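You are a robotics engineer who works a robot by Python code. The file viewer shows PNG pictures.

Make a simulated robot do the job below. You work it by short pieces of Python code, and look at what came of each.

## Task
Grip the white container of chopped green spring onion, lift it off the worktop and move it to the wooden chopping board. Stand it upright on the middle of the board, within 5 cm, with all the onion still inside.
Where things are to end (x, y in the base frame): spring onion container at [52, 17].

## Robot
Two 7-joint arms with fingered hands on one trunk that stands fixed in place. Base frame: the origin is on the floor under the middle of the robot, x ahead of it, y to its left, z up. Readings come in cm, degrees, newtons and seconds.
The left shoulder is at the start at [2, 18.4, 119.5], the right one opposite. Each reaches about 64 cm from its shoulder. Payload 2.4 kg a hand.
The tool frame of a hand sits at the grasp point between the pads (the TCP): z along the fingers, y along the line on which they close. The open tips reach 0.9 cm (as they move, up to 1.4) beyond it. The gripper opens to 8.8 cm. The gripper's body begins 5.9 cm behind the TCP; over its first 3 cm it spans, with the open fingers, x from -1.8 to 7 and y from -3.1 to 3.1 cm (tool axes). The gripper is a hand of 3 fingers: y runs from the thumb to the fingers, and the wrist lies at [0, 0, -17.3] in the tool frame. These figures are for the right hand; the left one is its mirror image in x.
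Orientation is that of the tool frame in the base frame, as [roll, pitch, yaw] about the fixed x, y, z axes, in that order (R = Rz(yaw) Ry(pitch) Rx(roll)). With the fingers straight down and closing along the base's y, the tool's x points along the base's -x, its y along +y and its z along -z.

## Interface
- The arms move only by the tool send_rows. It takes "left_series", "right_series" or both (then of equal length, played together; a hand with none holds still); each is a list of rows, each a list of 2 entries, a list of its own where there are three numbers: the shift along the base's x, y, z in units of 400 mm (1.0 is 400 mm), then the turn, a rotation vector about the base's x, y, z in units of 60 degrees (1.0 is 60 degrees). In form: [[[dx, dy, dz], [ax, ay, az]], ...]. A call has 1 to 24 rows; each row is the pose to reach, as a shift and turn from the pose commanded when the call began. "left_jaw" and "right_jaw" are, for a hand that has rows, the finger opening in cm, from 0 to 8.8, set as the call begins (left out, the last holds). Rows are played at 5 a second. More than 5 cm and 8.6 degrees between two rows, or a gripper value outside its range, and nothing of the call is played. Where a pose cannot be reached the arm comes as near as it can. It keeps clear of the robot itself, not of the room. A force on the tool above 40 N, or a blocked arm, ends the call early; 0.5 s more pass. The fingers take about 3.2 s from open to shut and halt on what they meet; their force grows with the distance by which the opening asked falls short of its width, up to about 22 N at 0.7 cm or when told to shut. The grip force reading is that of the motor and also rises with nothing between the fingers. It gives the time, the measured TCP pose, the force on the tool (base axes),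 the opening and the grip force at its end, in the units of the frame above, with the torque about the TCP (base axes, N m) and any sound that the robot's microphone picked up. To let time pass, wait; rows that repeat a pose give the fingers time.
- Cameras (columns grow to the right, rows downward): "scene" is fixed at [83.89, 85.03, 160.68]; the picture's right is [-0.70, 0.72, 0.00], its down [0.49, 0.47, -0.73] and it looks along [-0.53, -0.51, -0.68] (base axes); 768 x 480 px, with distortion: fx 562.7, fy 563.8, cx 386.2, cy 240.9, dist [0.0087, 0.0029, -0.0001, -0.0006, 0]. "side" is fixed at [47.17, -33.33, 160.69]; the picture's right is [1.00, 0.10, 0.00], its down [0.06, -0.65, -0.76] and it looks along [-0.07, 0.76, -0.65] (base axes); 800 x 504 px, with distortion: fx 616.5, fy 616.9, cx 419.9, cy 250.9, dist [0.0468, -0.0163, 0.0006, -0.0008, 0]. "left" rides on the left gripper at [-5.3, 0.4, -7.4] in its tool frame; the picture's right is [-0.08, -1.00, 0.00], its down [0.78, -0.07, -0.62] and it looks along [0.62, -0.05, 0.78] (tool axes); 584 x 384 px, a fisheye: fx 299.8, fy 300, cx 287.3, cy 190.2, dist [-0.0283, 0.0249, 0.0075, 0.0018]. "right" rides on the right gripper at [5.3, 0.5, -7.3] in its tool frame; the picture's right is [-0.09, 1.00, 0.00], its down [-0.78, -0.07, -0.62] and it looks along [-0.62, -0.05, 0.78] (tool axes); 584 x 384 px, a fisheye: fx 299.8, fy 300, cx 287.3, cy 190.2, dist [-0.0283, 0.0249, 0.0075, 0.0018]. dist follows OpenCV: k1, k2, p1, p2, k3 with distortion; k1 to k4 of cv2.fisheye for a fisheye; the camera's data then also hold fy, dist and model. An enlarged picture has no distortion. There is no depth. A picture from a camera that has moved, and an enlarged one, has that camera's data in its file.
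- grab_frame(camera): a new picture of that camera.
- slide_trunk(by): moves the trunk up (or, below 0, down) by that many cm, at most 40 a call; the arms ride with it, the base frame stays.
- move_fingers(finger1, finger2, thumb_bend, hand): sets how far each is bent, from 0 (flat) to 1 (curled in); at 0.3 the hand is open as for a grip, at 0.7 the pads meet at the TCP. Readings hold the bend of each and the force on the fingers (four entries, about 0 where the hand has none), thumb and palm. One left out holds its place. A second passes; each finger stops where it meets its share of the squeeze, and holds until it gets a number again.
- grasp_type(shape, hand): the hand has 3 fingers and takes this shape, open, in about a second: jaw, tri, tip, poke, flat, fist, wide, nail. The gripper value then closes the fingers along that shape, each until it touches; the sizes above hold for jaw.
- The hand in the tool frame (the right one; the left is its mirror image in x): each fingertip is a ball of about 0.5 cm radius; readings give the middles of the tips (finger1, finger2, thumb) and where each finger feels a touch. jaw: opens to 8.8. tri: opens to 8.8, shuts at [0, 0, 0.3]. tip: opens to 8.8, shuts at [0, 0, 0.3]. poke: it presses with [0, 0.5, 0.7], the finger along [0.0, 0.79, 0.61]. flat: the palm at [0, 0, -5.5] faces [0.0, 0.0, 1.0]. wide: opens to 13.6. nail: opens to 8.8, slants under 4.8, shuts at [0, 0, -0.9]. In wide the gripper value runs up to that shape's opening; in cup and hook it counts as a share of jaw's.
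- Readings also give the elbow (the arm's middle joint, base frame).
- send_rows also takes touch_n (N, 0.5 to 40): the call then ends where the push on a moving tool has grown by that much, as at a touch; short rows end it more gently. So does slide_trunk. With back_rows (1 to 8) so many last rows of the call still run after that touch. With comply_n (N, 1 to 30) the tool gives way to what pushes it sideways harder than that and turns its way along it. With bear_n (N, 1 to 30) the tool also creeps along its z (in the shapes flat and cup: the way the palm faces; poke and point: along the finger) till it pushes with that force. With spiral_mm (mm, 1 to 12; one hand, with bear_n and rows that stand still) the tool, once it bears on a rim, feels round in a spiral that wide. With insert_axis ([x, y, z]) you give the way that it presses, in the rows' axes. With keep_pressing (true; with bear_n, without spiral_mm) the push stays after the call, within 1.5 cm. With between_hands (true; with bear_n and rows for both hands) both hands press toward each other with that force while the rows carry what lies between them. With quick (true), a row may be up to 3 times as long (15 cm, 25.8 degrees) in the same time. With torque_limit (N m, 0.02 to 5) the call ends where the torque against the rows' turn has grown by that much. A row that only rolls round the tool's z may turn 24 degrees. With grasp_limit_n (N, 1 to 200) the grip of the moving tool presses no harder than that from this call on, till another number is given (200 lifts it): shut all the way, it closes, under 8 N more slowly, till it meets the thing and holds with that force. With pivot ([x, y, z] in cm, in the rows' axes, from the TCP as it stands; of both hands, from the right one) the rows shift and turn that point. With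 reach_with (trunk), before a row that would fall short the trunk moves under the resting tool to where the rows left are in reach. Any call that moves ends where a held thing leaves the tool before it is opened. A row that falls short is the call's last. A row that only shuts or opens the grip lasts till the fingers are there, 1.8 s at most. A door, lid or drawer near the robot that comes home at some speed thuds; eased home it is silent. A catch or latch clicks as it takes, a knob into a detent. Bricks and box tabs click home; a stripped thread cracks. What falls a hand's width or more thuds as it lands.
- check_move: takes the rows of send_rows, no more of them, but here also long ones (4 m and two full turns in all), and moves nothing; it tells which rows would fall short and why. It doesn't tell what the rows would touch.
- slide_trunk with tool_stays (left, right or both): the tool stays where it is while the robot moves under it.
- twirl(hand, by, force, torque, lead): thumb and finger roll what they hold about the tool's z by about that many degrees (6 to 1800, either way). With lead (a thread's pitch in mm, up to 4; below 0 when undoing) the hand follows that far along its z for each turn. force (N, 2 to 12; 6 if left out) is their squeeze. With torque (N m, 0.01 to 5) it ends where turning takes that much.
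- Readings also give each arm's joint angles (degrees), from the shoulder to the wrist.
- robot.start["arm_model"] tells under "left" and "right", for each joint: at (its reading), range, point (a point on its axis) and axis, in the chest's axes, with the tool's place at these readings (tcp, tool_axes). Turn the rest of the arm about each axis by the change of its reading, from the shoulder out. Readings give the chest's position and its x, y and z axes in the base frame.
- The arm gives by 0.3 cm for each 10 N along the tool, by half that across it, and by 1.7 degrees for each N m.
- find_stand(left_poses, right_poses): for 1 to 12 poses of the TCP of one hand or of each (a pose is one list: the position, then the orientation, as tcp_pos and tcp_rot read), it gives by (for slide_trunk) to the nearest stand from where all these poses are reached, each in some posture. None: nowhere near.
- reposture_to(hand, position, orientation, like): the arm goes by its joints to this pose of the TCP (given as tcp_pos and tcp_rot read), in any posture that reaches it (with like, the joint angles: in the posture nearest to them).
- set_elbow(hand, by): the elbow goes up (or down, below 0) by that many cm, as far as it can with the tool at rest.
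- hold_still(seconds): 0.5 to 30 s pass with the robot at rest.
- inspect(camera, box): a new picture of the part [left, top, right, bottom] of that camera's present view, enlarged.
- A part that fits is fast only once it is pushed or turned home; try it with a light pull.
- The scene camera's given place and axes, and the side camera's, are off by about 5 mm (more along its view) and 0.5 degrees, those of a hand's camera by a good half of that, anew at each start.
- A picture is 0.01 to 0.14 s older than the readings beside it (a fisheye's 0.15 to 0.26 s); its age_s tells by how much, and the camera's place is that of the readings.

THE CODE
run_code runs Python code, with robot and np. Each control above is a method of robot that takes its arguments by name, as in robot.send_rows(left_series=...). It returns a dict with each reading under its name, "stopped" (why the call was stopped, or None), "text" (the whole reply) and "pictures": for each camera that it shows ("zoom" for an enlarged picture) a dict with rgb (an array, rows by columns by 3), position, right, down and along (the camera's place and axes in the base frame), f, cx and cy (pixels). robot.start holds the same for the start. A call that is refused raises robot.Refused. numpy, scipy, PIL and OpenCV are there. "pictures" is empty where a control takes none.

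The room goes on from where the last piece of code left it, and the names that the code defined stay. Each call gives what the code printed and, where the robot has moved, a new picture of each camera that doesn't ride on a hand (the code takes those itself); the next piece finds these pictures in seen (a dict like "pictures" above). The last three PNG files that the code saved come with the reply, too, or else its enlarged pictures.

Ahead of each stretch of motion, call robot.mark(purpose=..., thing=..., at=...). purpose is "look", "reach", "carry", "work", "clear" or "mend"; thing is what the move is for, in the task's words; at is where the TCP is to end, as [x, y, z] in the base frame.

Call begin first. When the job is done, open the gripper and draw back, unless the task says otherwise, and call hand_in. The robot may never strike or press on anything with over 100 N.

Request:
begin()

```text
The code runs in /workdir/runs/start0.
clock: 0.0
left_tcp_pos: [2.59, 46.53, 112.93]
left_tcp_rot: [179.9, -0.1, -179.9]
left_force: [-0.1, 0.5, 0.6]
left_torque: [0.04, 0.03, -0.01]
left_opening: 8.81
left_grasp_force: 0.2
left_shape: jaw
left_bend: [0.3, 0.3, 0.3]
left_finger forces: [0.0, 0.1, 0.0, 0.1, 0.0, 0.1]
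left_fingertips: [[-0.77, 4.87, 0.34], [0.8, 4.91, 0.37], [0.01, -5.08, 0.27]]
left_joint angles: [142.1, 20.5, -104.8, 111.8, 45.8, -67.8, -39.9]
left_elbow: [14.68, 29.06, 136.89]
right_tcp_pos: [27.46, 2.11, 115.0]
right_tcp_rot: [-180.0, 0.0, -179.8]
right_force: [-0.3, -0.3, -0.8]
right_torque: [0.01, 0.01, -0.03]
right_opening: 8.81
right_grasp_force: 0.1
right_shape: jaw
right_bend: [0.3, 0.3, 0.3]
right_finger forces: [0.0, 0.0, 0.0, 0.0, 0.0, 0.0]
right_fingertips: [[0.74, 4.82, 0.28], [-0.79, 4.95, 0.41], [0.01, -5.04, 0.32]]
right_joint angles: [147.6, -1.0, 54.1, 94.3, -27.5, -67.1, -29.0]
right_elbow: [16.27, -15.95, 138.97]
trunk travel left (down, up): [-40.8, 42.2]
chest position: [0.01, 0.1, 119.47]
chest axes: [[1.0, 0.0, -0.0002], [0.0, 1.0, -0.0001], [0.0002, 0.0001, 1.0]]
at 0 s; pictures: scene, side
```

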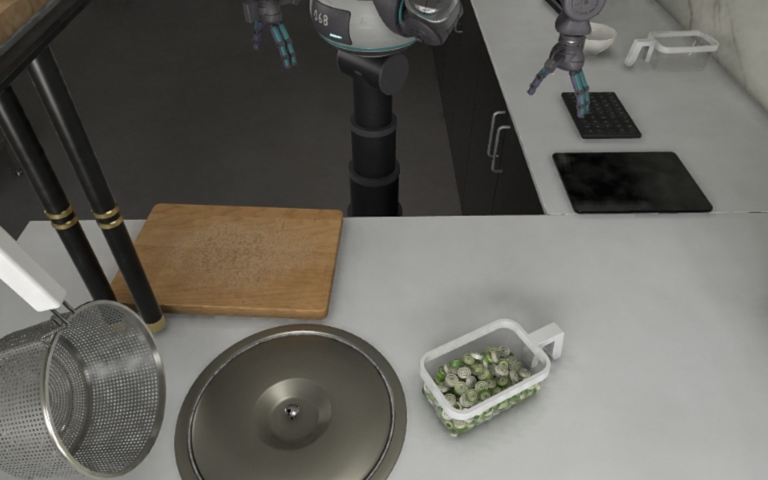

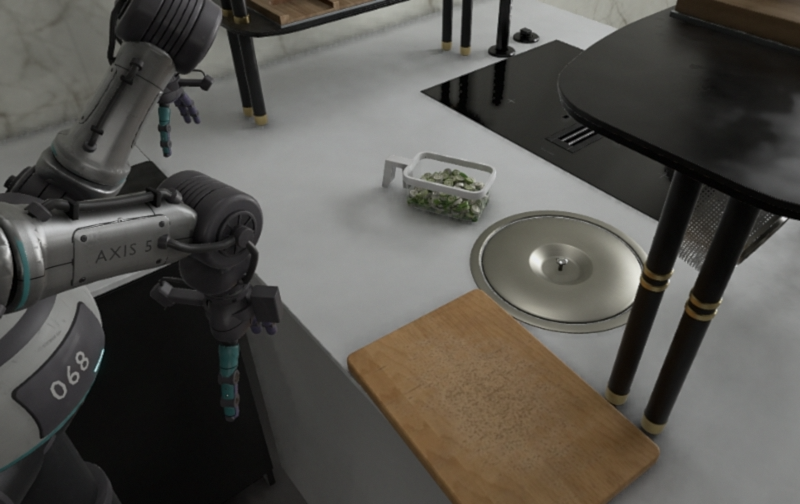

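```python
import json
from PIL import Image
print({k:(v if k not in('pictures','text') else None) for k,v in robot.start.items()})
z1=robot.inspect(camera='scene',box=[400,295,590,455])
z2=robot.inspect(camera='side',box=[365,125,515,245])
for z in (z1,z2):
    print({k:v for k,v in z['pictures']['zoom'].items() if k!='rgb'}, z['pictures']['zoom']['rgb'].shape)
Image.fromarray(z1['pictures']['zoom']['rgb']).save('z1.png')
Image.fromarray(z2['pictures']['zoom']['rgb']).save('z2.png')
l=robot.grab_frame(camera='left')
print({k:v for k,v in l['pictures']['left'].items() if k!='rgb'})
Image.fromarray(l['pictures']['left']['rgb']).save('l.png')
```

```text
{'stopped': None, 'text': None, 'clock': 0.0, 'left_tcp_pos': [2.59, 46.53, 112.93], 'left_tcp_rot': [179.9, -0.1, -179.9], 'left_force': [-0.1, 0.5, 0.6], 'left_torque': [0.04, 0.03, -0.01], 'left_opening': 8.81, 'left_grasp_force': 0.2, 'left_shape': 'jaw', 'left_bend': [0.3, 0.3, 0.3], 'left_finger forces': [0.0, 0.1, 0.0, 0.1, 0.0, 0.1], 'left_fingertips': [[-0.77, 4.87, 0.34], [0.8, 4.91, 0.37], [0.01, -5.08, 0.27]], 'left_joint angles': [142.1, 20.5, -104.8, 111.8, 45.8, -67.8, -39.9], 'left_elbow': [14.68, 29.06, 136.89], 'right_tcp_pos': [27.46, 2.11, 115.0], 'right_tcp_rot': [-180.0, 0.0, -179.8], 'right_force': [-0.3, -0.3, -0.8], 'right_torque': [0.01, 0.01, -0.03], 'right_opening': 8.81, 'right_grasp_force': 0.1, 'right_shape': 'jaw', 'right_bend': [0.3, 0.3, 0.3], 'right_finger forces': [0.0, 0.0, 0.0, 0.0, 0.0, 0.0], 'right_fingertips': [[0.74, 4.82, 0.28], [-0.79, 4.95, 0.41], [0.01, -5.04, 0.32]], 'right_joint angles': [147.6, -1.0, 54.1, 94.3, -27.5, -67.1, -29.0], 'right_elbow': [16.27, -15.95, 138.97], 'trunk travel left (down, up)': [-40.8, 42.2], 'chest position': [0.01, 0.1, 119.47], 'chest axes': [[1.0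, 0.0, -0.0002], [0.0, 1.0, -0.0001], [0.0002, 0.0001, 1.0]], 'pictures': None, 'arm_model': {'left': {'at': [142.12, 20.46, -104.76, 111.85, 45.83, -67.8, -39.87], 'range': [[-66.0, 170.0], [-23.0, 147.0], [-147.0, 147.0], [2.0, 144.0], [-164.0, 164.0], [-115.0, 115.0], [-172.0, 172.0]], 'point': [[1.98, 12.3, 0.03], [1.98, 18.41, 0.03], [6.11, 20.92, 5.33], [14.67, 29.15, 17.43], [11.47, 35.9, 16.45], [2.56, 46.58, 10.78], [2.57, 46.58, 5.28]], 'axis': [[0.0, -1.0, -0.0001], [-0.7894, -0.0001, 0.6138], [-0.5751, -0.3494, -0.7397], [-0.7087, -0.2388, 0.6639], [0.5933, -0.7109, 0.3777], [0.7676, 0.6409, 0.0004], [-0.0002, -0.0005, 1.0]], 'slides': [False, False, False, False, False, False, False], 'tcp': [2.57, 46.58, -6.53], 'tool_axes': [[-1.0, 0.0002, -0.0002], [0.0002, 1.0, 0.0005], [0.0002, 0.0005, -1.0]]}, 'right': {'at': [147.63, -0.98, 54.11, 94.31, -27.53, -67.12, -29.01], 'range': [[-66.0, 170.0], [-23.0, 147.0], [-147.0, 147.0], [2.0, 144.0], [-164.0, 164.0], [-115.0, 115.0], [-172.0, 172.0]], 'point': [[1.98, -12.34, 0.02], [1.98, -18.45, 0.02], [5.82, -18.33, 6.08], [16.06, -15.92, 19.37], [20.71, -10.02, 18.77], [27.4, 2.09, 12.94], [27.41, 2.09, 7.44]], 'axis': [[0.0, -1.0, -0.0001], [0.8447, 0.0001, -0.5353], [0.5352, 0.0171, 0.8446], [-0.6897, 0.5861, 0.4252], [0.4462, 0.8065, -0.388], [0.8752, -0.4838, 0.0009], [0.0012, 0.0003, -1.0]], 'slides': [False, False, False, False, False, False, False], 'tcp': [27.42, 2.1, -4.37], 'tool_axes': [[-1.0, -0.0013, -0.0012], [-0.0013, 1.0, 0.0003], [0.0012, 0.0003, -1.0]]}}}
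{'position': array([ 83.89,  85.03, 160.68]), 'right': array([-0.6973,  0.7168,  0.    ]), 'down': array([ 0.4863,  0.4731, -0.7346]), 'along': array([-0.5266, -0.5123, -0.6785]), 'f': 1693.2, 'cx': 56.8, 'cy': -162.3, 'age_s': 0.077} (480, 768, 3)
{'position': array([ 47.17, -33.33, 160.69]), 'right': array([0.9952, 0.0982, 0.    ]), 'down': array([ 0.0638, -0.6472, -0.7596]), 'along': array([-0.0746,  0.756 , -0.6504]), 'f': 2602.1, 'cx': 315.3, 'cy': 530.2, 'age_s': 0.083} (506, 800, 3)
{'position': array([  7.77,  46.95, 120.31]), 'right': array([ 8.500e-02, -9.964e-01,  7.000e-04]), 'down': array([-0.7804, -0.0661,  0.6218]), 'along': array([-0.6195, -0.0534, -0.7832]), 'f': 299.8, 'cx': 287.3, 'cy': 190.2, 'fy': 300.0, 'dist': array([-0.0283,  0.0249,  0.0075,  0.0018]), 'model': 'fisheye', 'age_s': 0.235}
at 0 s; pictures: z1.png, z2.png, l.png
```

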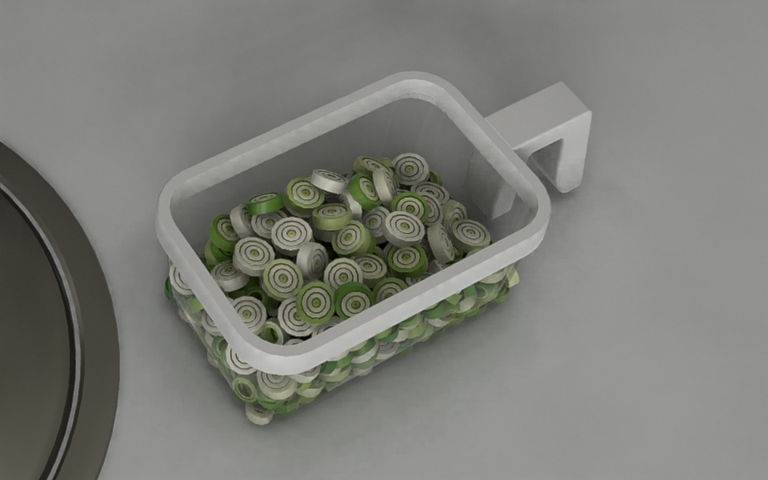

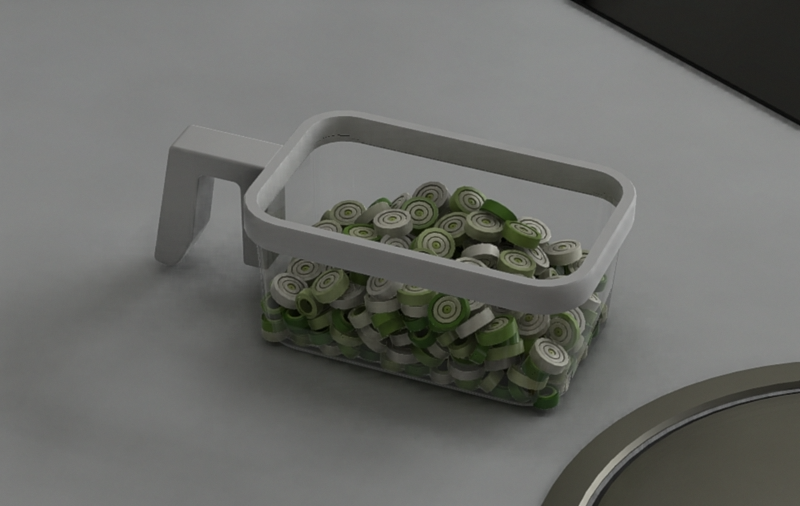

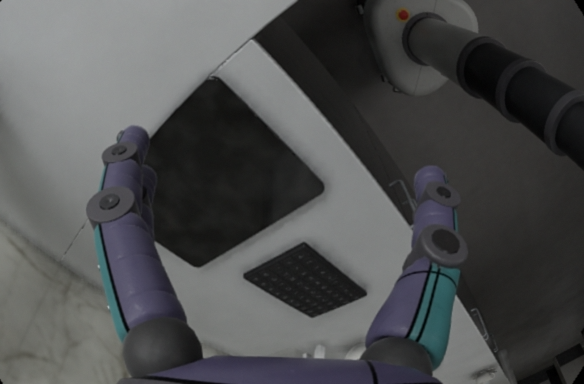

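```python
import cv2
from scipy.spatial.transform import Rotation as Rot
def ray(c,uv):
    f=c['f'];fy=c.get('fy',f)
    K=np.array([[f,0,c['cx']],[0,fy,c['cy']],[0,0,1.]])
    p=np.array([[uv]],float)
    if 'dist' in c and c['dist'] is not None:
        if c.get('model')=='fisheye': n=cv2.fisheye.undistortPoints(p,K,np.array(c['dist'],float))[0,0]
        else: n=cv2.undistortPoints(p,K,np.array(c['dist'],float))[0,0]
    else: n=[(uv[0]-c['cx'])/f,(uv[1]-c['cy'])/fy]
    d=n[0]*np.array(c['right'])+n[1]*np.array(c['down'])+np.array(c['along'])
    return np.array(c['position'],float),d/np.linalg.norm(d)
def tri(*obs):
    A=np.zeros((3,3));b=np.zeros(3);rs=[]
    for c,uv in obs:
        o,d=ray(c,uv);M=np.eye(3)-np.outer(d,d);A+=M;b+=M@o;rs.append((o,M))
    p=np.linalg.solve(A,b)
    return p.round(2),[round(float(np.linalg.norm(M@(p-o))),2) for o,M in rs]
def onz(c,uv,z):
    o,d=ray(c,uv);return (o+d*(z-o[2])/d[2]).round(2)
def proj(c,P):
    P=np.atleast_2d(np.array(P,float))-np.array(c['position'])
    X=np.stack([P@np.array(c['right']),P@np.array(c['down']),P@np.array(c['along'])],1)
    f=c['f'];fy=c.get('fy',f)
    K=np.array([[f,0,c['cx']],[0,fy,c['cy']],[0,0,1.]])
    if 'dist' in c and c['dist'] is not None:
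        if c.get('model')=='fisheye': return cv2.fisheye.projectPoints(X[None],np.zeros(3),np.zeros(3),K,np.array(c['dist'],float))[0][0]
        return cv2.projectPoints(X,np.zeros(3),np.zeros(3),K,np.array(c['dist'],float))[0][:,0]
    return np.stack([X[:,0]/X[:,2]*f+c['cx'],X[:,1]/X[:,2]*fy+c['cy']],1)
Z1=z1['pictures']['zoom'];Z2=z2['pictures']['zoom']
S=robot.start['pictures']['scene'];D=robot.start['pictures']['side']
print({k:v for k,v in S.items() if k!='rgb'})
print('handle',tri((Z1,(561,82)),(Z2,(171,146))),tri((Z1,(591,111)),(Z2,(192,125))))
print('knob',tri((S,(292,411)),(D,(561,262))))
print('board',tri((S,(343,210)),(D,(346,357))),tri((S,(327,316)),(D,(479,288))))
zb1=robot.inspect(camera='scene',box=[90,180,370,350])['pictures']['zoom']
zb2=robot.inspect(camera='side',box=[330,270,690,504])['pictures']['zoom']
Image.fromarray(zb1['rgb']).save('zb1.png');Image.fromarray(zb2['rgb']).save('zb2.png')
r=robot.grab_frame(camera='right')['pictures']['right']
Image.fromarray(r['rgb']).save('r.png')
```

```text
{'position': array([ 83.89,  85.03, 160.68]), 'right': array([-0.6973,  0.7168,  0.    ]), 'down': array([ 0.4863,  0.4731, -0.7346]), 'along': array([-0.5266, -0.5123, -0.6785]), 'f': 562.7, 'cx': 386.2, 'cy': 240.9, 'fy': 563.8, 'dist': array([ 0.0087,  0.0029, -0.0001, -0.0006,  0.    ]), 'model': 'radial', 'age_s': 0.077}
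handle (array([30.6 , 66.41, 97.4 ]), [0.22, 0.22]) (array([31.24, 68.35, 97.41]), [0.3, 0.3])
knob (array([63.4 , 47.13, 90.98]), [0.08, 0.08])
board (array([31.03, 21.93, 92.76]), [0.26, 0.26]) (array([49.54, 38.53, 91.88]), [0.07, 0.07])
at 0 s; pictures: zb1.png, zb2.png, r.png
```

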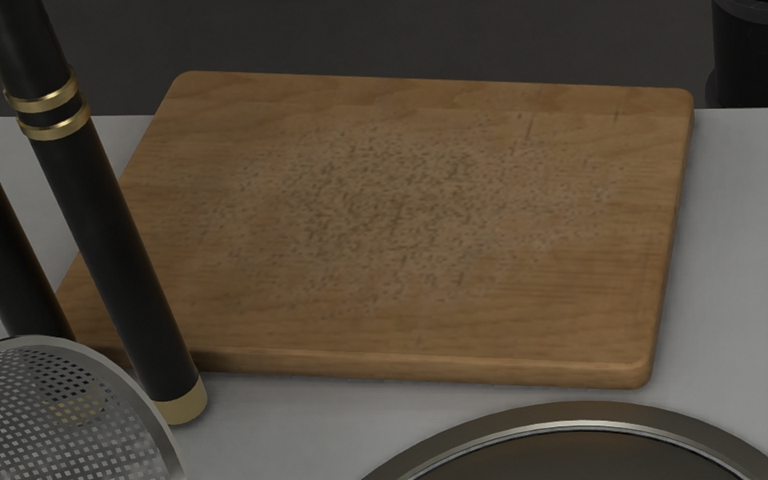

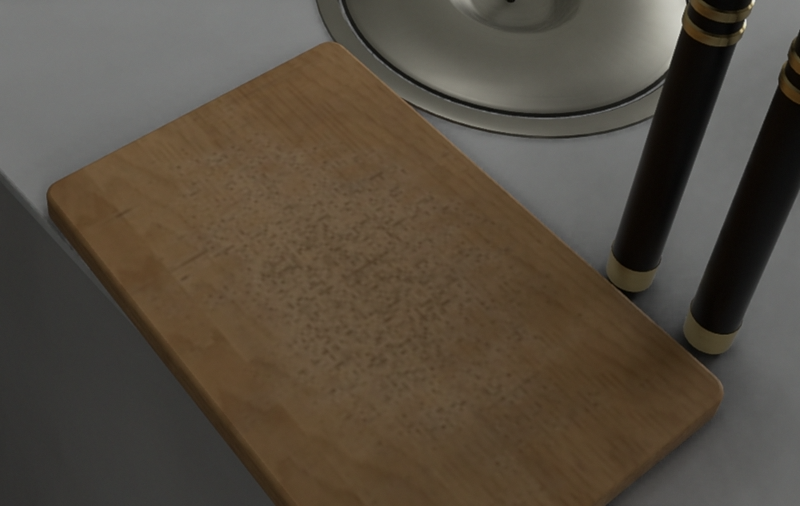

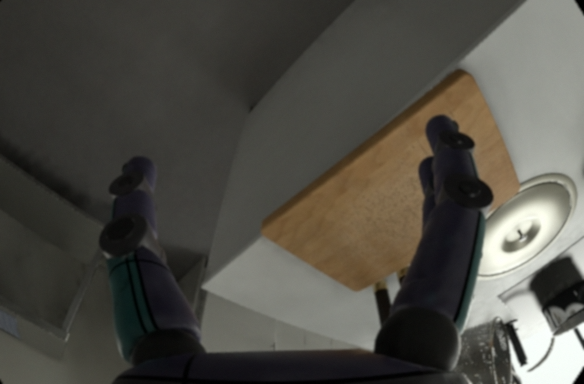

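```python
def ortho(c,z,x0,x1,y0,y1,s=30):
    xs=np.arange(x0,x1,1/s);ys=np.arange(y1,y0,-1/s)
    X,Y=np.meshgrid(xs,ys);P=np.stack([X.ravel(),Y.ravel(),np.full(X.size,z)],1)
    uv=proj(c,P).astype(np.float32).reshape(*X.shape,2)
    im=cv2.remap(np.ascontiguousarray(c['rgb']),uv[...,0],uv[...,1],cv2.INTER_LINEAR)
    im=np.clip(im.astype(float)*1.4,0,255).astype(np.uint8)
    st=2 if x1-x0<35 else 5
    for x in range(int(np.ceil(x0/st))*st,int(x1)+1,st):
        u=int((x-x0)*s);cv2.line(im,(u,0),(u,10),(255,0,0),1);cv2.putText(im,str(x),(u+2,20),0,0.4,(255,255,0),1)
        for y in range(int(np.ceil(y0/st))*st,int(y1)+1,st):
            v=int((y1-y)*s);cv2.circle(im,(u,v),1,(255,0,0),-1)
    for y in range(int(np.ceil(y0/st))*st,int(y1)+1,st):
        v=int((y1-y)*s);cv2.putText(im,str(y),(2,v),0,0.4,(255,255,0),1)
    return im
a=ortho(Z1,97.6,28,54,54,74);b=ortho(Z2,97.6,28,54,54,74)
Image.fromarray(np.vstack([a,b])).save('o.png')
a=ortho(S,92,25,80,-10,45,12);b=ortho(D,92,25,80,-10,45,12)
Image.fromarray(np.hstack([a,b])).save('ob.png')
h1=robot.inspect(camera='scene',box=[490,305,580,375])['pictures']['zoom']
h2=robot.inspect(camera='side',box=[372,140,442,210])['pictures']['zoom']
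Image.fromarray(np.clip(np.vstack([h1['rgb'],h2['rgb'][:,:768]])*1.5,0,255).astype(np.uint8)).save('h.png')
print(h1['rgb'].shape,h2['rgb'].shape)
```

```text
(480, 768, 3) (506, 800, 3)
at 0 s; pictures: o.png, ob.png, h.png
```

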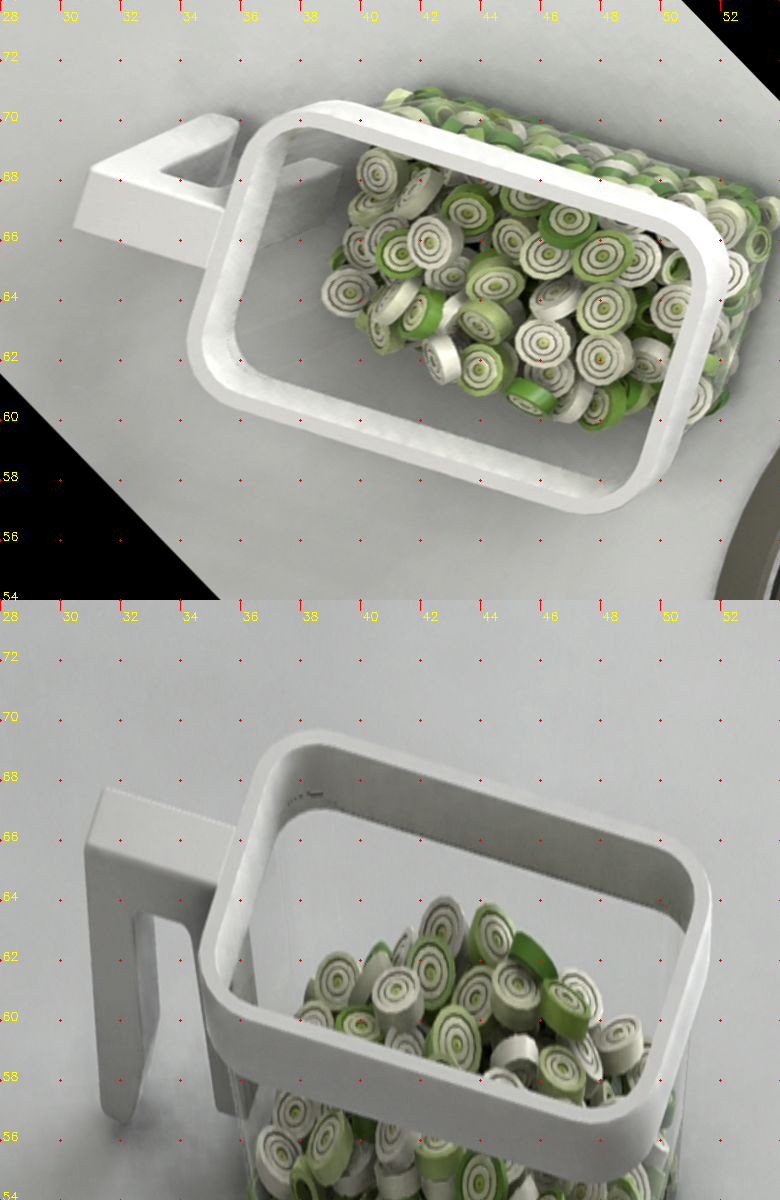

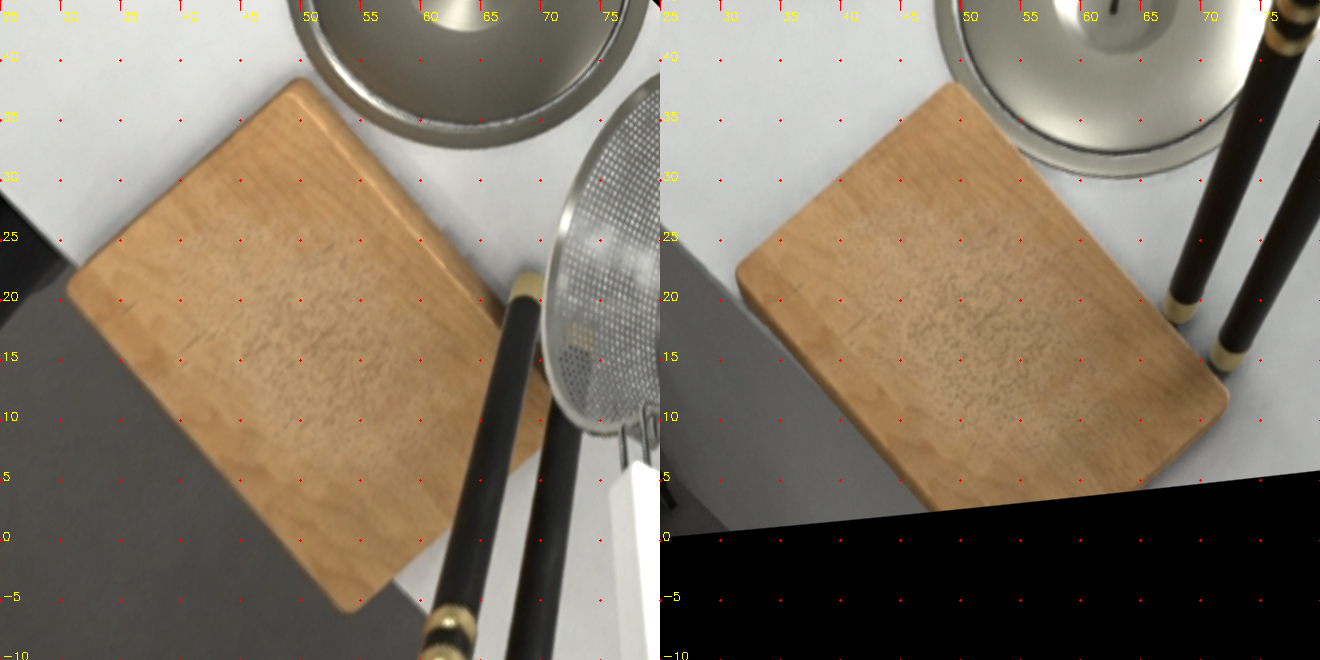

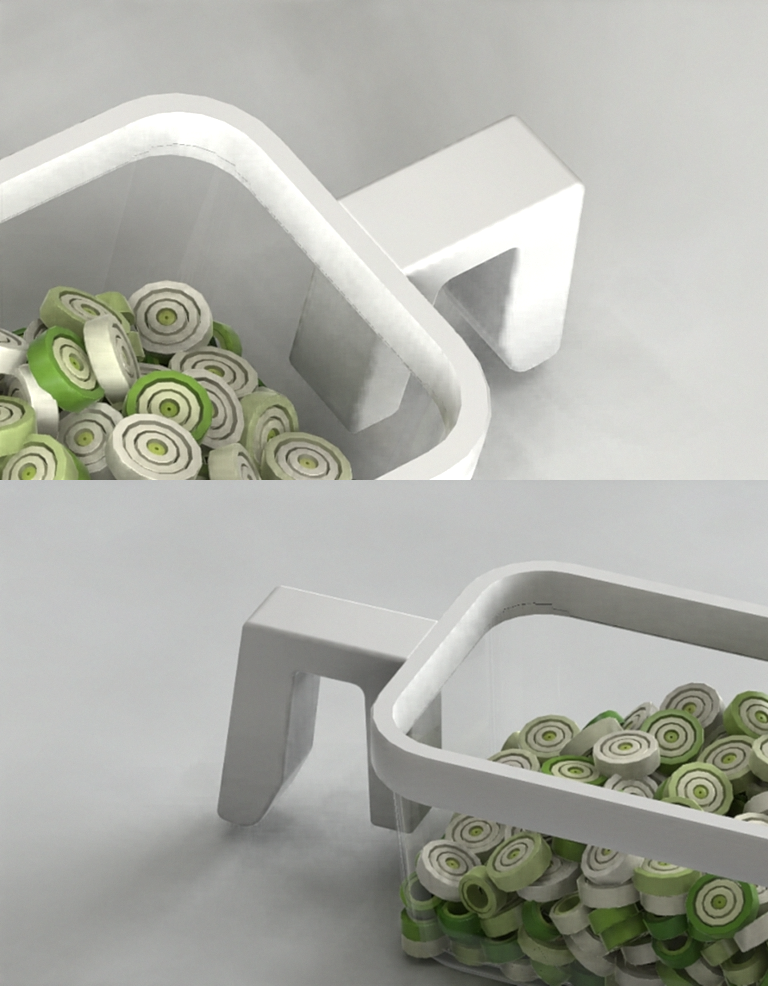

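```python
f1=robot.inspect(camera='scene',box=[490,0,650,130])['pictures']['zoom']
f2=robot.inspect(camera='side',box=[130,250,330,440])['pictures']['zoom']
Image.fromarray(np.clip(f1['rgb']*1.4,0,255).astype(np.uint8)).save('f1.png');Image.fromarray(np.clip(f2['rgb']*2.0,0,255).astype(np.uint8)).save('f2.png')
print('handle top',tri((h1,(514,115)),(h2,(245,147))),tri((h1,(584,184)),(h2,(280,106))))
def frame(az,tilt,roll):
    u=np.array([np.cos(np.radians(az)),np.sin(np.radians(az)),0]);w=np.array([0,0,1.]);v=np.cross(w,u)
    t=np.radians(tilt)
    z=v*np.sin(t)-w*np.cos(t);y=-u;x=np.cross(y,z)
    R=np.stack([x,y,z],1)
    return Rot.from_rotvec(-v*np.radians(roll))*Rot.from_matrix(R)
def eul(R): return R.as_euler('xyz',degrees=True).round(2).tolist()
print('top grip',robot.find_stand(left_poses=[[43.1,63.4,95.5,180,0,163.5]])['text'])
for tilt in (40,45,50,55):
    R=frame(-16.5,tilt,8)
    print(tilt,R.as_matrix().round(2).tolist(),eul(R))
    print(robot.find_stand(left_poses=[[33.5,66.3,95.6]+eul(R)])['text'])
```

```text
handle top (array([30.54, 66.35, 97.34]), [0.28, 0.28]) (array([31.19, 68.37, 97.41]), [0.3, 0.3])
top grip by: None
40 [[-0.13, -0.95, 0.28], [-0.76, 0.28, 0.59], [-0.64, -0.14, -0.76]] [-169.6, 39.53, -99.84]
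by: None
45 [[-0.11, -0.95, 0.3], [-0.71, 0.28, 0.65], [-0.7, -0.14, -0.7]] [-168.76, 44.45, -98.58]
by: None
50 [[-0.08, -0.95, 0.3], [-0.65, 0.28, 0.71], [-0.76, -0.14, -0.64]] [-167.67, 49.34, -97.08]
by: None
55 [[-0.05, -0.95, 0.31], [-0.58, 0.28, 0.76], [-0.81, -0.14, -0.57]] [-166.23, 54.21, -95.26]
by: -10.0
at 0 s; pictures: scene, side, f1.png, f2.png
```

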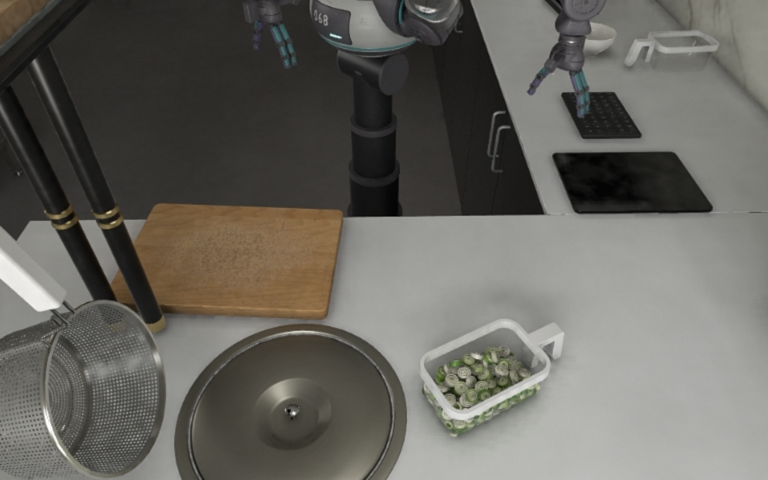

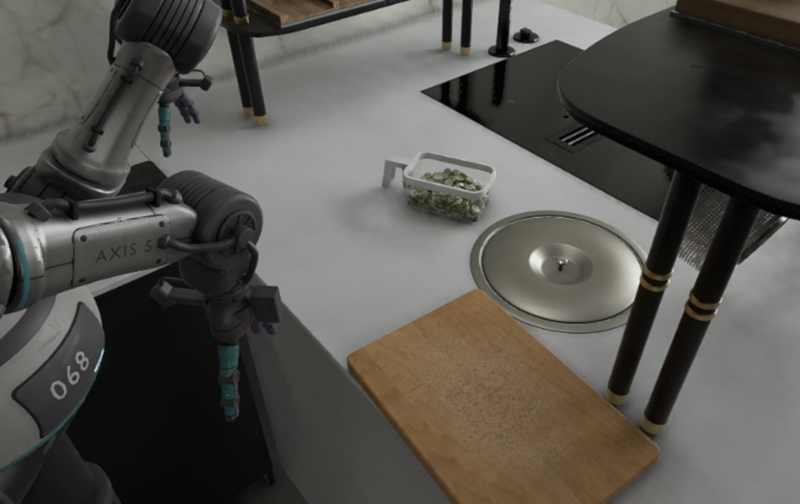

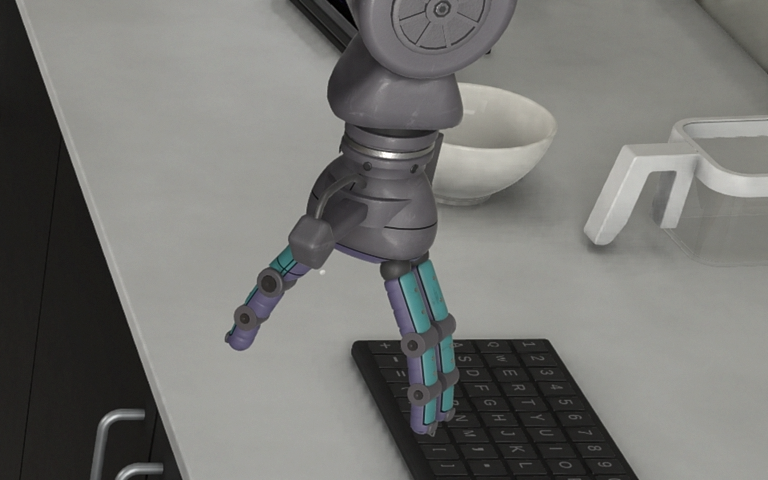

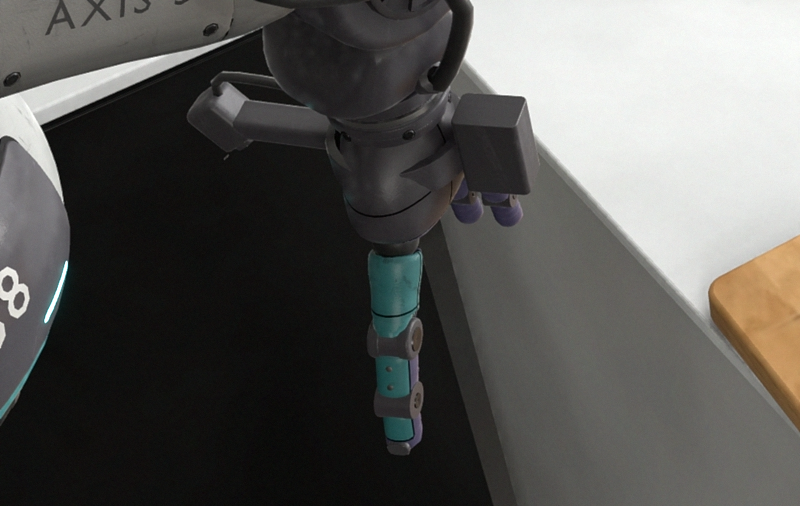

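```python
cur=dict(p=np.array(robot.start['left_tcp_pos']),R=Rot.from_euler('xyz',robot.start['left_tcp_rot'],degrees=True))
def row(p,R,p0=None,R0=None):
    p0=cur['p'] if p0 is None else p0;R0=cur['R'] if R0 is None else R0
    return [((np.array(p)-p0)/40).tolist(),((R*R0.inv()).as_rotvec(degrees=True)/60).tolist()]
for tilt in (40,45,50,55,60):
    R=frame(-16.5,tilt,8);p=np.array([33.5,66.3,95.6])
    wr=p-17.3*R.as_matrix()[:,2]
    print(tilt,wr.round(1),np.linalg.norm(wr[:2]-[2,18.5]).round(2))
    dz=119.5-wr[2]
    print('  at shoulder level:',robot.check_move(left_series=[row(p+[0,0,dz],R)])['text'])
    print('  real:',robot.check_move(left_series=[row(p+[0,0,dz],R),row(p,R)])['text'])
```

```text
40 [ 28.6  56.2 108.7] 46.09
  at shoulder level: every row is in reach
left fingertips at the last pose, as now bent (base frame): [[29.0, 68.5, 106.0], [28.8, 67.3, 105.0], [38.3, 65.1, 106.9]]
  real: left hand would fall short: row 2 (row 2: the arm is stretched; short by 5.8 cm and 0.0 degrees; the last pose is in reach with the trunk moved by -10.0 cm; with reach_with the robot looks for a place from which the rows are in reach)
left fingertips at the last pose, as now bent (base frame): [[29.0, 68.5, 95.2], [28.8, 67.3, 94.2], [38.3, 65.1, 96.1]]
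45 [ 28.4  55.1 107.7] 45.09
  at shoulder level: every row is in reach
left fingertips at the last pose, as now bent (base frame): [[29.0, 68.5, 107.1], [28.9, 67.4, 106.0], [38.3, 65.1, 107.9]]
  real: left hand would fall short: row 2 (row 2: the arm is stretched; short by 1.5 cm and 0.0 degrees; the last pose is in reach with the trunk moved by -5.0 cm; with reach_with the robot looks for a place from which the rows are in reach)
left fingertips at the last pose, as now bent (base frame): [[29.0, 68.5, 95.3], [28.9, 67.4, 94.2], [38.3, 65.1, 96.1]]
50 [ 28.3  54.  106.6] 44.18
  at shoulder level: every row is in reach
left fingertips at the last pose, as now bent (base frame): [[29.0, 68.5, 108.3], [28.9, 67.5, 107.0], [38.3, 65.2, 109.0]]
  real: every row is in reach
left fingertips at the last pose, as now bent (base frame): [[29.0, 68.5, 95.4], [28.9, 67.5, 94.2], [38.3, 65.2, 96.1]]
55 [ 28.2  53.1 105.4] 43.37
  at shoulder level: every row is in reach
left fingertips at the last pose, as now bent (base frame): [[29.0, 68.5, 109.5], [28.9, 67.5, 108.2], [38.3, 65.2, 110.2]]
  real: every row is in reach
left fingertips at the last pose, as now bent (base frame): [[29.0, 68.5, 95.4], [28.9, 67.5, 94.1], [38.3, 65.2, 96.2]]
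60 [ 28.1  52.3 104.2] 42.68
  at shoulder level: every row is in reach
left fingertips at the last pose, as now bent (base frame): [[29.0, 68.4, 110.8], [28.9, 67.6, 109.4], [38.3, 65.2, 111.5]]
  real: every row is in reach
left fingertips at the last pose, as now bent (base frame): [[29.0, 68.4, 95.5], [28.9, 67.6, 94.1], [38.3, 65.2, 96.2]]
at 0 s; pictures: scene, side
```

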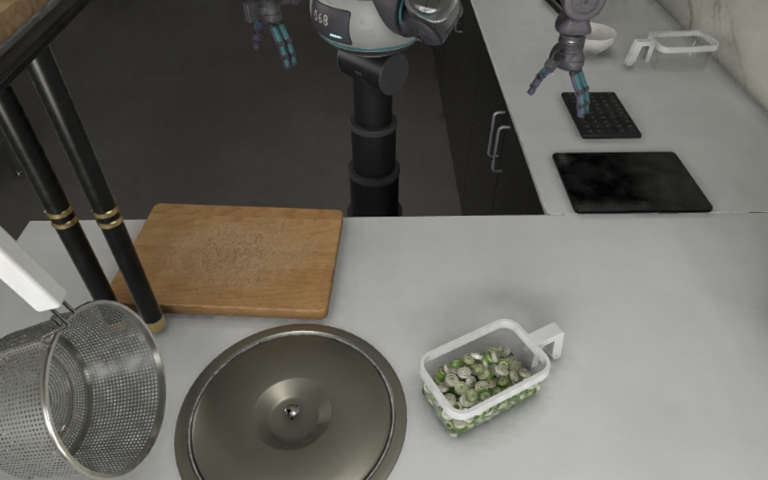

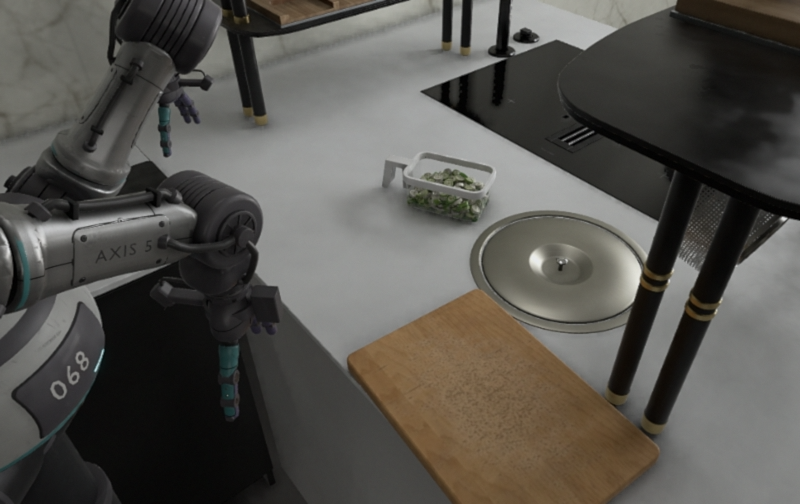

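```python
print('strainer',tri((S,(70,400)),(D,(735,215))))
print('edges',onz(S,(545,213),90),onz(S,(470,0),90),onz(S,(400,216),90))
def upd(r):
    cur['p']=np.array(r['left_tcp_pos']);cur['R']=Rot.from_euler('xyz',r['left_tcp_rot'],degrees=True)
def show(r):
    print({k:r[k] for k in r if (k.startswith('left') or k in('stopped','clock','chest position','right_tcp_pos'))})
def ease(n):
    t=np.arange(1,n+1)/n;return t*t*(3-2*t)
def line(p,R,n):
    dv=(R*cur['R'].inv()).as_rotvec(degrees=True)
    return [[((np.array(p)-cur['p'])*s/40).tolist(),(dv*s/60).tolist()] for s in ease(n)]
az=-16.5
U=np.array([np.cos(np.radians(az)),np.sin(np.radians(az)),0]);W=np.array([0,0,1.]);V=np.cross(W,U)
Rg=frame(az,48,8);pg=np.array([33.4,66.3,95.6])
pre=pg-1.5*V+6*W
robot.mark(purpose='reach',thing='spring onion container',at=pg.tolist())
r=robot.slide_trunk(by=-9);upd(r);show(r)
rows=line(pre,Rg,20)
c=robot.check_move(left_series=rows)['text'];print(c)
if c.startswith('every row'):
    r=robot.send_rows(left_series=rows,left_jaw=8.8);show(r);print(r['text'])
    cur['p']=pre.copy();cur['R']=Rg
    robot.hold_still(seconds=0.5) if False else None
    import time;time.sleep(0.4)
    L1=robot.grab_frame(camera='left')['pictures']['left']
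    Image.fromarray(L1['rgb']).resize((1168,768),Image.LANCZOS).save('l.png')
    g1=robot.inspect(camera='scene',box=[440,240,620,390])['pictures']['zoom']
    g2=robot.inspect(camera='side',box=[350,90,510,230])['pictures']['zoom']
    Image.fromarray(g1['rgb']).save('g1.png');Image.fromarray(g2['rgb']).save('g2.png')
```

```text
strainer (array([ 83.82,  39.12, 108.57]), [0.08, 0.08])
edges [ 1.63 48.33 90.  ] [-78.25 -32.53  90.  ] [22.06 28.62 90.  ]
{'stopped': None, 'clock': 1.7, 'left_tcp_pos': [2.66, 46.62, 103.92], 'left_tcp_rot': [179.9, -0.1, -179.9], 'left_force': [-0.2, 0.3, -0.4], 'left_torque': [0.03, 0.0, 0.0], 'left_opening': 8.81, 'left_grasp_force': 0.1, 'left_shape': 'jaw', 'left_bend': [0.3, 0.3, 0.3], 'left_finger forces': [0.0, 0.1, 0.0, 0.1, 0.0, 0.0], 'left_fingertips': [[-0.77, 4.87, 0.34], [0.8, 4.91, 0.37], [0.01, -5.08, 0.27]], 'left_joint angles': [142.2, 20.4, -104.8, 111.9, 45.7, -67.8, -39.9], 'left_elbow': [14.92, 29.03, 127.97], 'right_tcp_pos': [27.3, 2.14, 106.1], 'chest position': [-0.01, 0.06, 110.4]}
every row is in reach
left fingertips at the last pose, as now bent (base frame): [[28.4, 67.0, 101.4], [28.3, 65.9, 100.2], [37.7, 63.6, 102.1]]
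{'stopped': None, 'clock': 6.1, 'left_tcp_pos': [32.87, 64.83, 101.39], 'left_tcp_rot': [-167.9, 47.6, -97.4], 'left_force': [-0.6, 0.2, 0.0], 'left_torque': [0.0, -0.01, -0.01], 'left_opening': 8.81, 'left_grasp_force': 0.1, 'left_shape': 'jaw', 'left_bend': [0.3, 0.3, 0.3], 'left_finger forces': [0.0, 0.0, 0.0, 0.1, 0.1, 0.0], 'left_fingertips': [[-0.77, 4.87, 0.34], [0.8, 4.91, 0.37], [0.01, -5.08, 0.27]], 'left_joint angles': [105.4, 27.3, -76.6, 56.3, 85.4, -34.6, 76.2], 'left_elbow': [21.7, 31.8, 115.54], 'right_tcp_pos': [27.34, 2.16, 106.05], "left joints allow a turn about the tool's z of": [330.0, -90.0], 'chest position': [0.02, 0.06, 110.4]}
clock: 6.1
left_tcp_pos: [32.87, 64.83, 101.39]
left_tcp_rot: [-167.9, 47.6, -97.4]
left_force: [-0.6, 0.2, 0.0]
left_torque: [0.0, -0.01, -0.01]
left_opening: 8.81
left_grasp_force: 0.1
left_shape: jaw
left_bend: [0.3, 0.3, 0.3]
left_finger forces: [0.0, 0.0, 0.0, 0.1, 0.1, 0.0]
left_fingertips: [[-0.77, 4.87, 0.34], [0.8, 4.91, 0.37], [0.01, -5.08, 0.27]]
left_joint angles: [105.4, 27.3, -76.6, 56.3, 85.4, -34.6, 76.2]
left_elbow: [21.7, 31.8, 115.54]
right_tcp_pos: [27.34, 2.16, 106.05]
right_tcp_rot: [-180.0, 0.0, -179.8]
right_force: [-0.1, 1.5, -0.4]
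right_torque: [-0.05, 0.03, 0.0]
right_opening: 8.81
right_grasp_force: 0.0
right_shape: jaw
right_bend: [0.3, 0.3, 0.3]
right_finger forces: [0.0, 0.0, 0.1, 0.0, 0.0, 0.0]
right_fingertips: [[0.74, 4.82, 0.28], [-0.79, 4.95, 0.41], [0.01, -5.04, 0.32]]
right_joint angles: [147.6, -0.9, 54.2, 94.4, -27.6, -67.2, -28.9]
right_elbow: [16.35, -15.75, 130.06]
left joints allow a turn about the tool's z of: [330.0, -90.0]
trunk travel left (down, up): [-31.8, 51.2]
chest position: [0.02, 0.06, 110.4]
chest axes: [[1.0, 0.0, -0.0003], [0.0, 1.0, -0.0002], [0.0003, 0.0002, 1.0]]
at 6 s; pictures: scene, side, l.png, g1.png, g2.png
```

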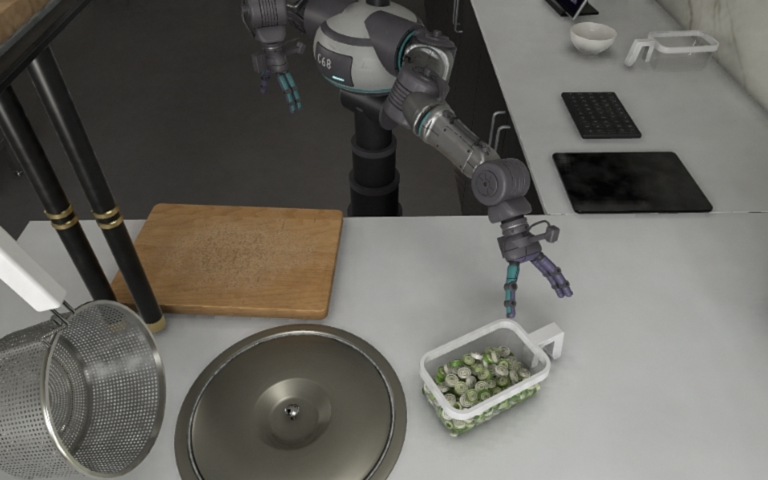

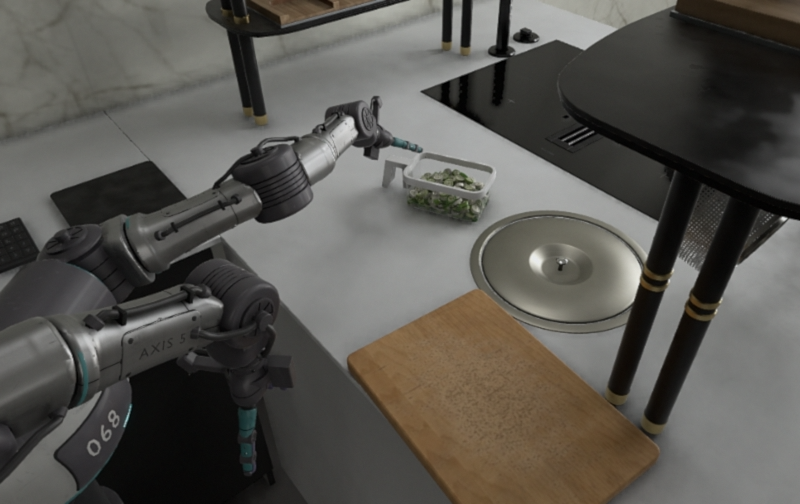

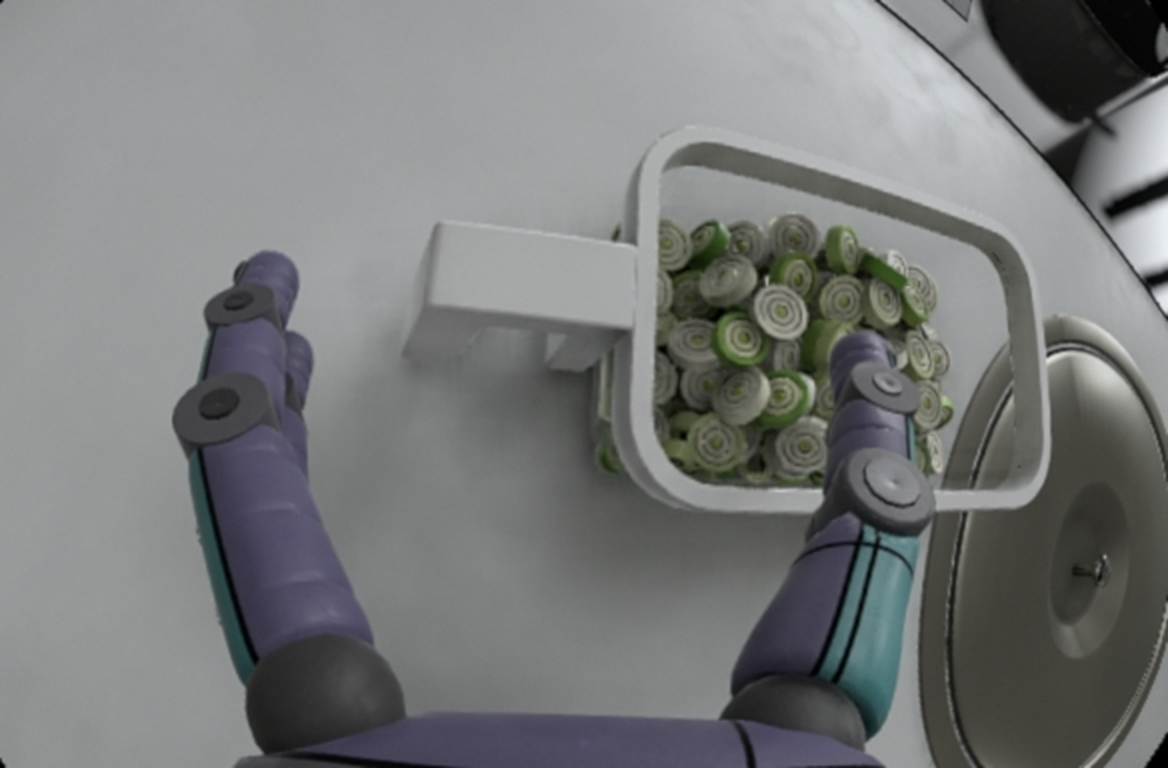

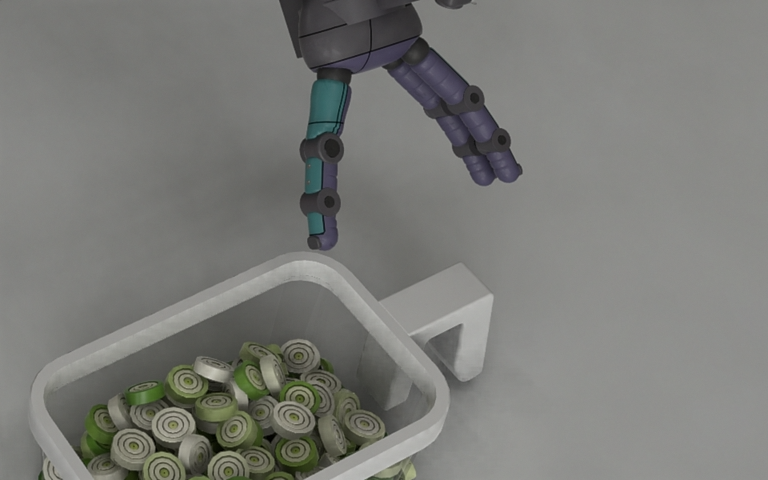

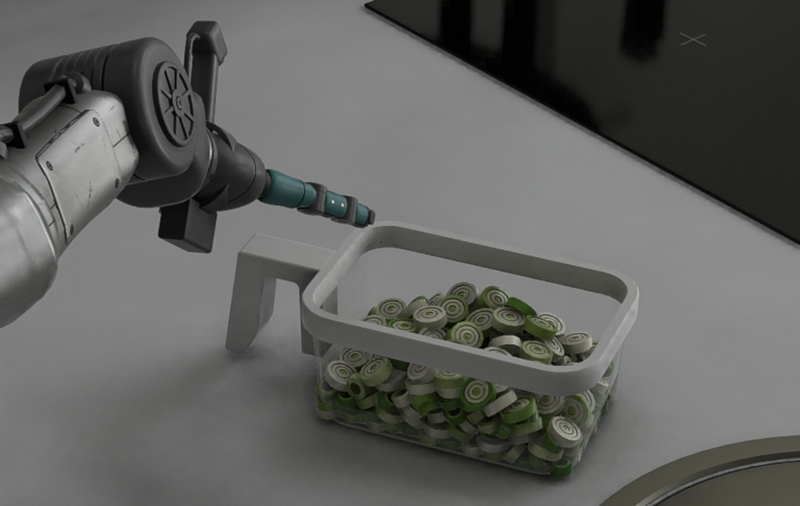

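```python
pm=np.array(r['left_tcp_pos']);Rm=Rot.from_euler('xyz',r['left_tcp_rot'],degrees=True)
tips=pm+Rm.apply(np.array(r['left_fingertips']));print(tips.round(2))
print('g1',proj(g1,tips).round(1),'g2',proj(g2,tips).round(1),'L',(proj(L1,tips)*2+0.5).round(1))
def l(uv): return ((uv[0]-0.5)/2,(uv[1]-0.5)/2)
print('near corner',tri((L1,l((428,303))),(g1,(461,263))),tri((L1,l((428,303))),(g2,(238,253))),tri((g1,(461,263)),(g2,(238,253))))
print('far corner',tri((L1,l((440,221))),(g1,(494,294))),tri((L1,l((440,221))),(g2,(255,233))),tri((g1,(494,294)),(g2,(255,233))))
a=ortho(L1,97.4,26,54,54,74)
Image.fromarray(a).save('o.png')
t1=robot.inspect(camera='scene',box=[490,270,590,345])['pictures']['zoom']
t2=robot.inspect(camera='side',box=[375,125,445,185])['pictures']['zoom']
for n,t in(('t1',t1),('t2',t2)):
    im=np.clip(t['rgb']*1.5,0,255).astype(np.uint8).copy()
    for q in proj(t,tips): cv2.circle(im,tuple(int(round(x)) for x in q),2,(255,0,0),-1)
    print(n,proj(t,tips).round(1),t['f'])
    Image.fromarray(im).save(n+'.png')
```

```text
[[ 28.41  66.94 101.05]
 [ 28.25  65.92  99.86]
 [ 37.77  63.59 101.92]]
g1 [[511.  191.9]
 [486.9 195.5]
 [326.3 257.3]] g2 [[193.4 180.9]
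 [188.4 210.7]
 [366.6 209.1]] L [[282.4 284.9]
 [297.5 361.1]
 [863.7 366.4]]
near corner (array([30.9 , 66.82, 98.26]), [0.18, 0.18]) (array([30.67, 67.47, 96.49]), [0.16, 0.16]) (array([30.51, 66.4 , 97.31]), [0.23, 0.23])
far corner (array([31.4 , 68.7 , 98.22]), [0.1, 0.1]) (array([31.3 , 69.49, 96.55]), [0.16, 0.16]) (array([31.12, 68.39, 97.38]), [0.27, 0.27])
t1 [[573.8 192.1]
 [525.5 199.3]
 [204.5 322.8]] 3609.4
t2 [[ 87.4 128.1]
 [ 75.5 197.7]
 [491.1 193.9]] 5207.7
at 6 s; pictures: o.png, t1.png, t2.png
```

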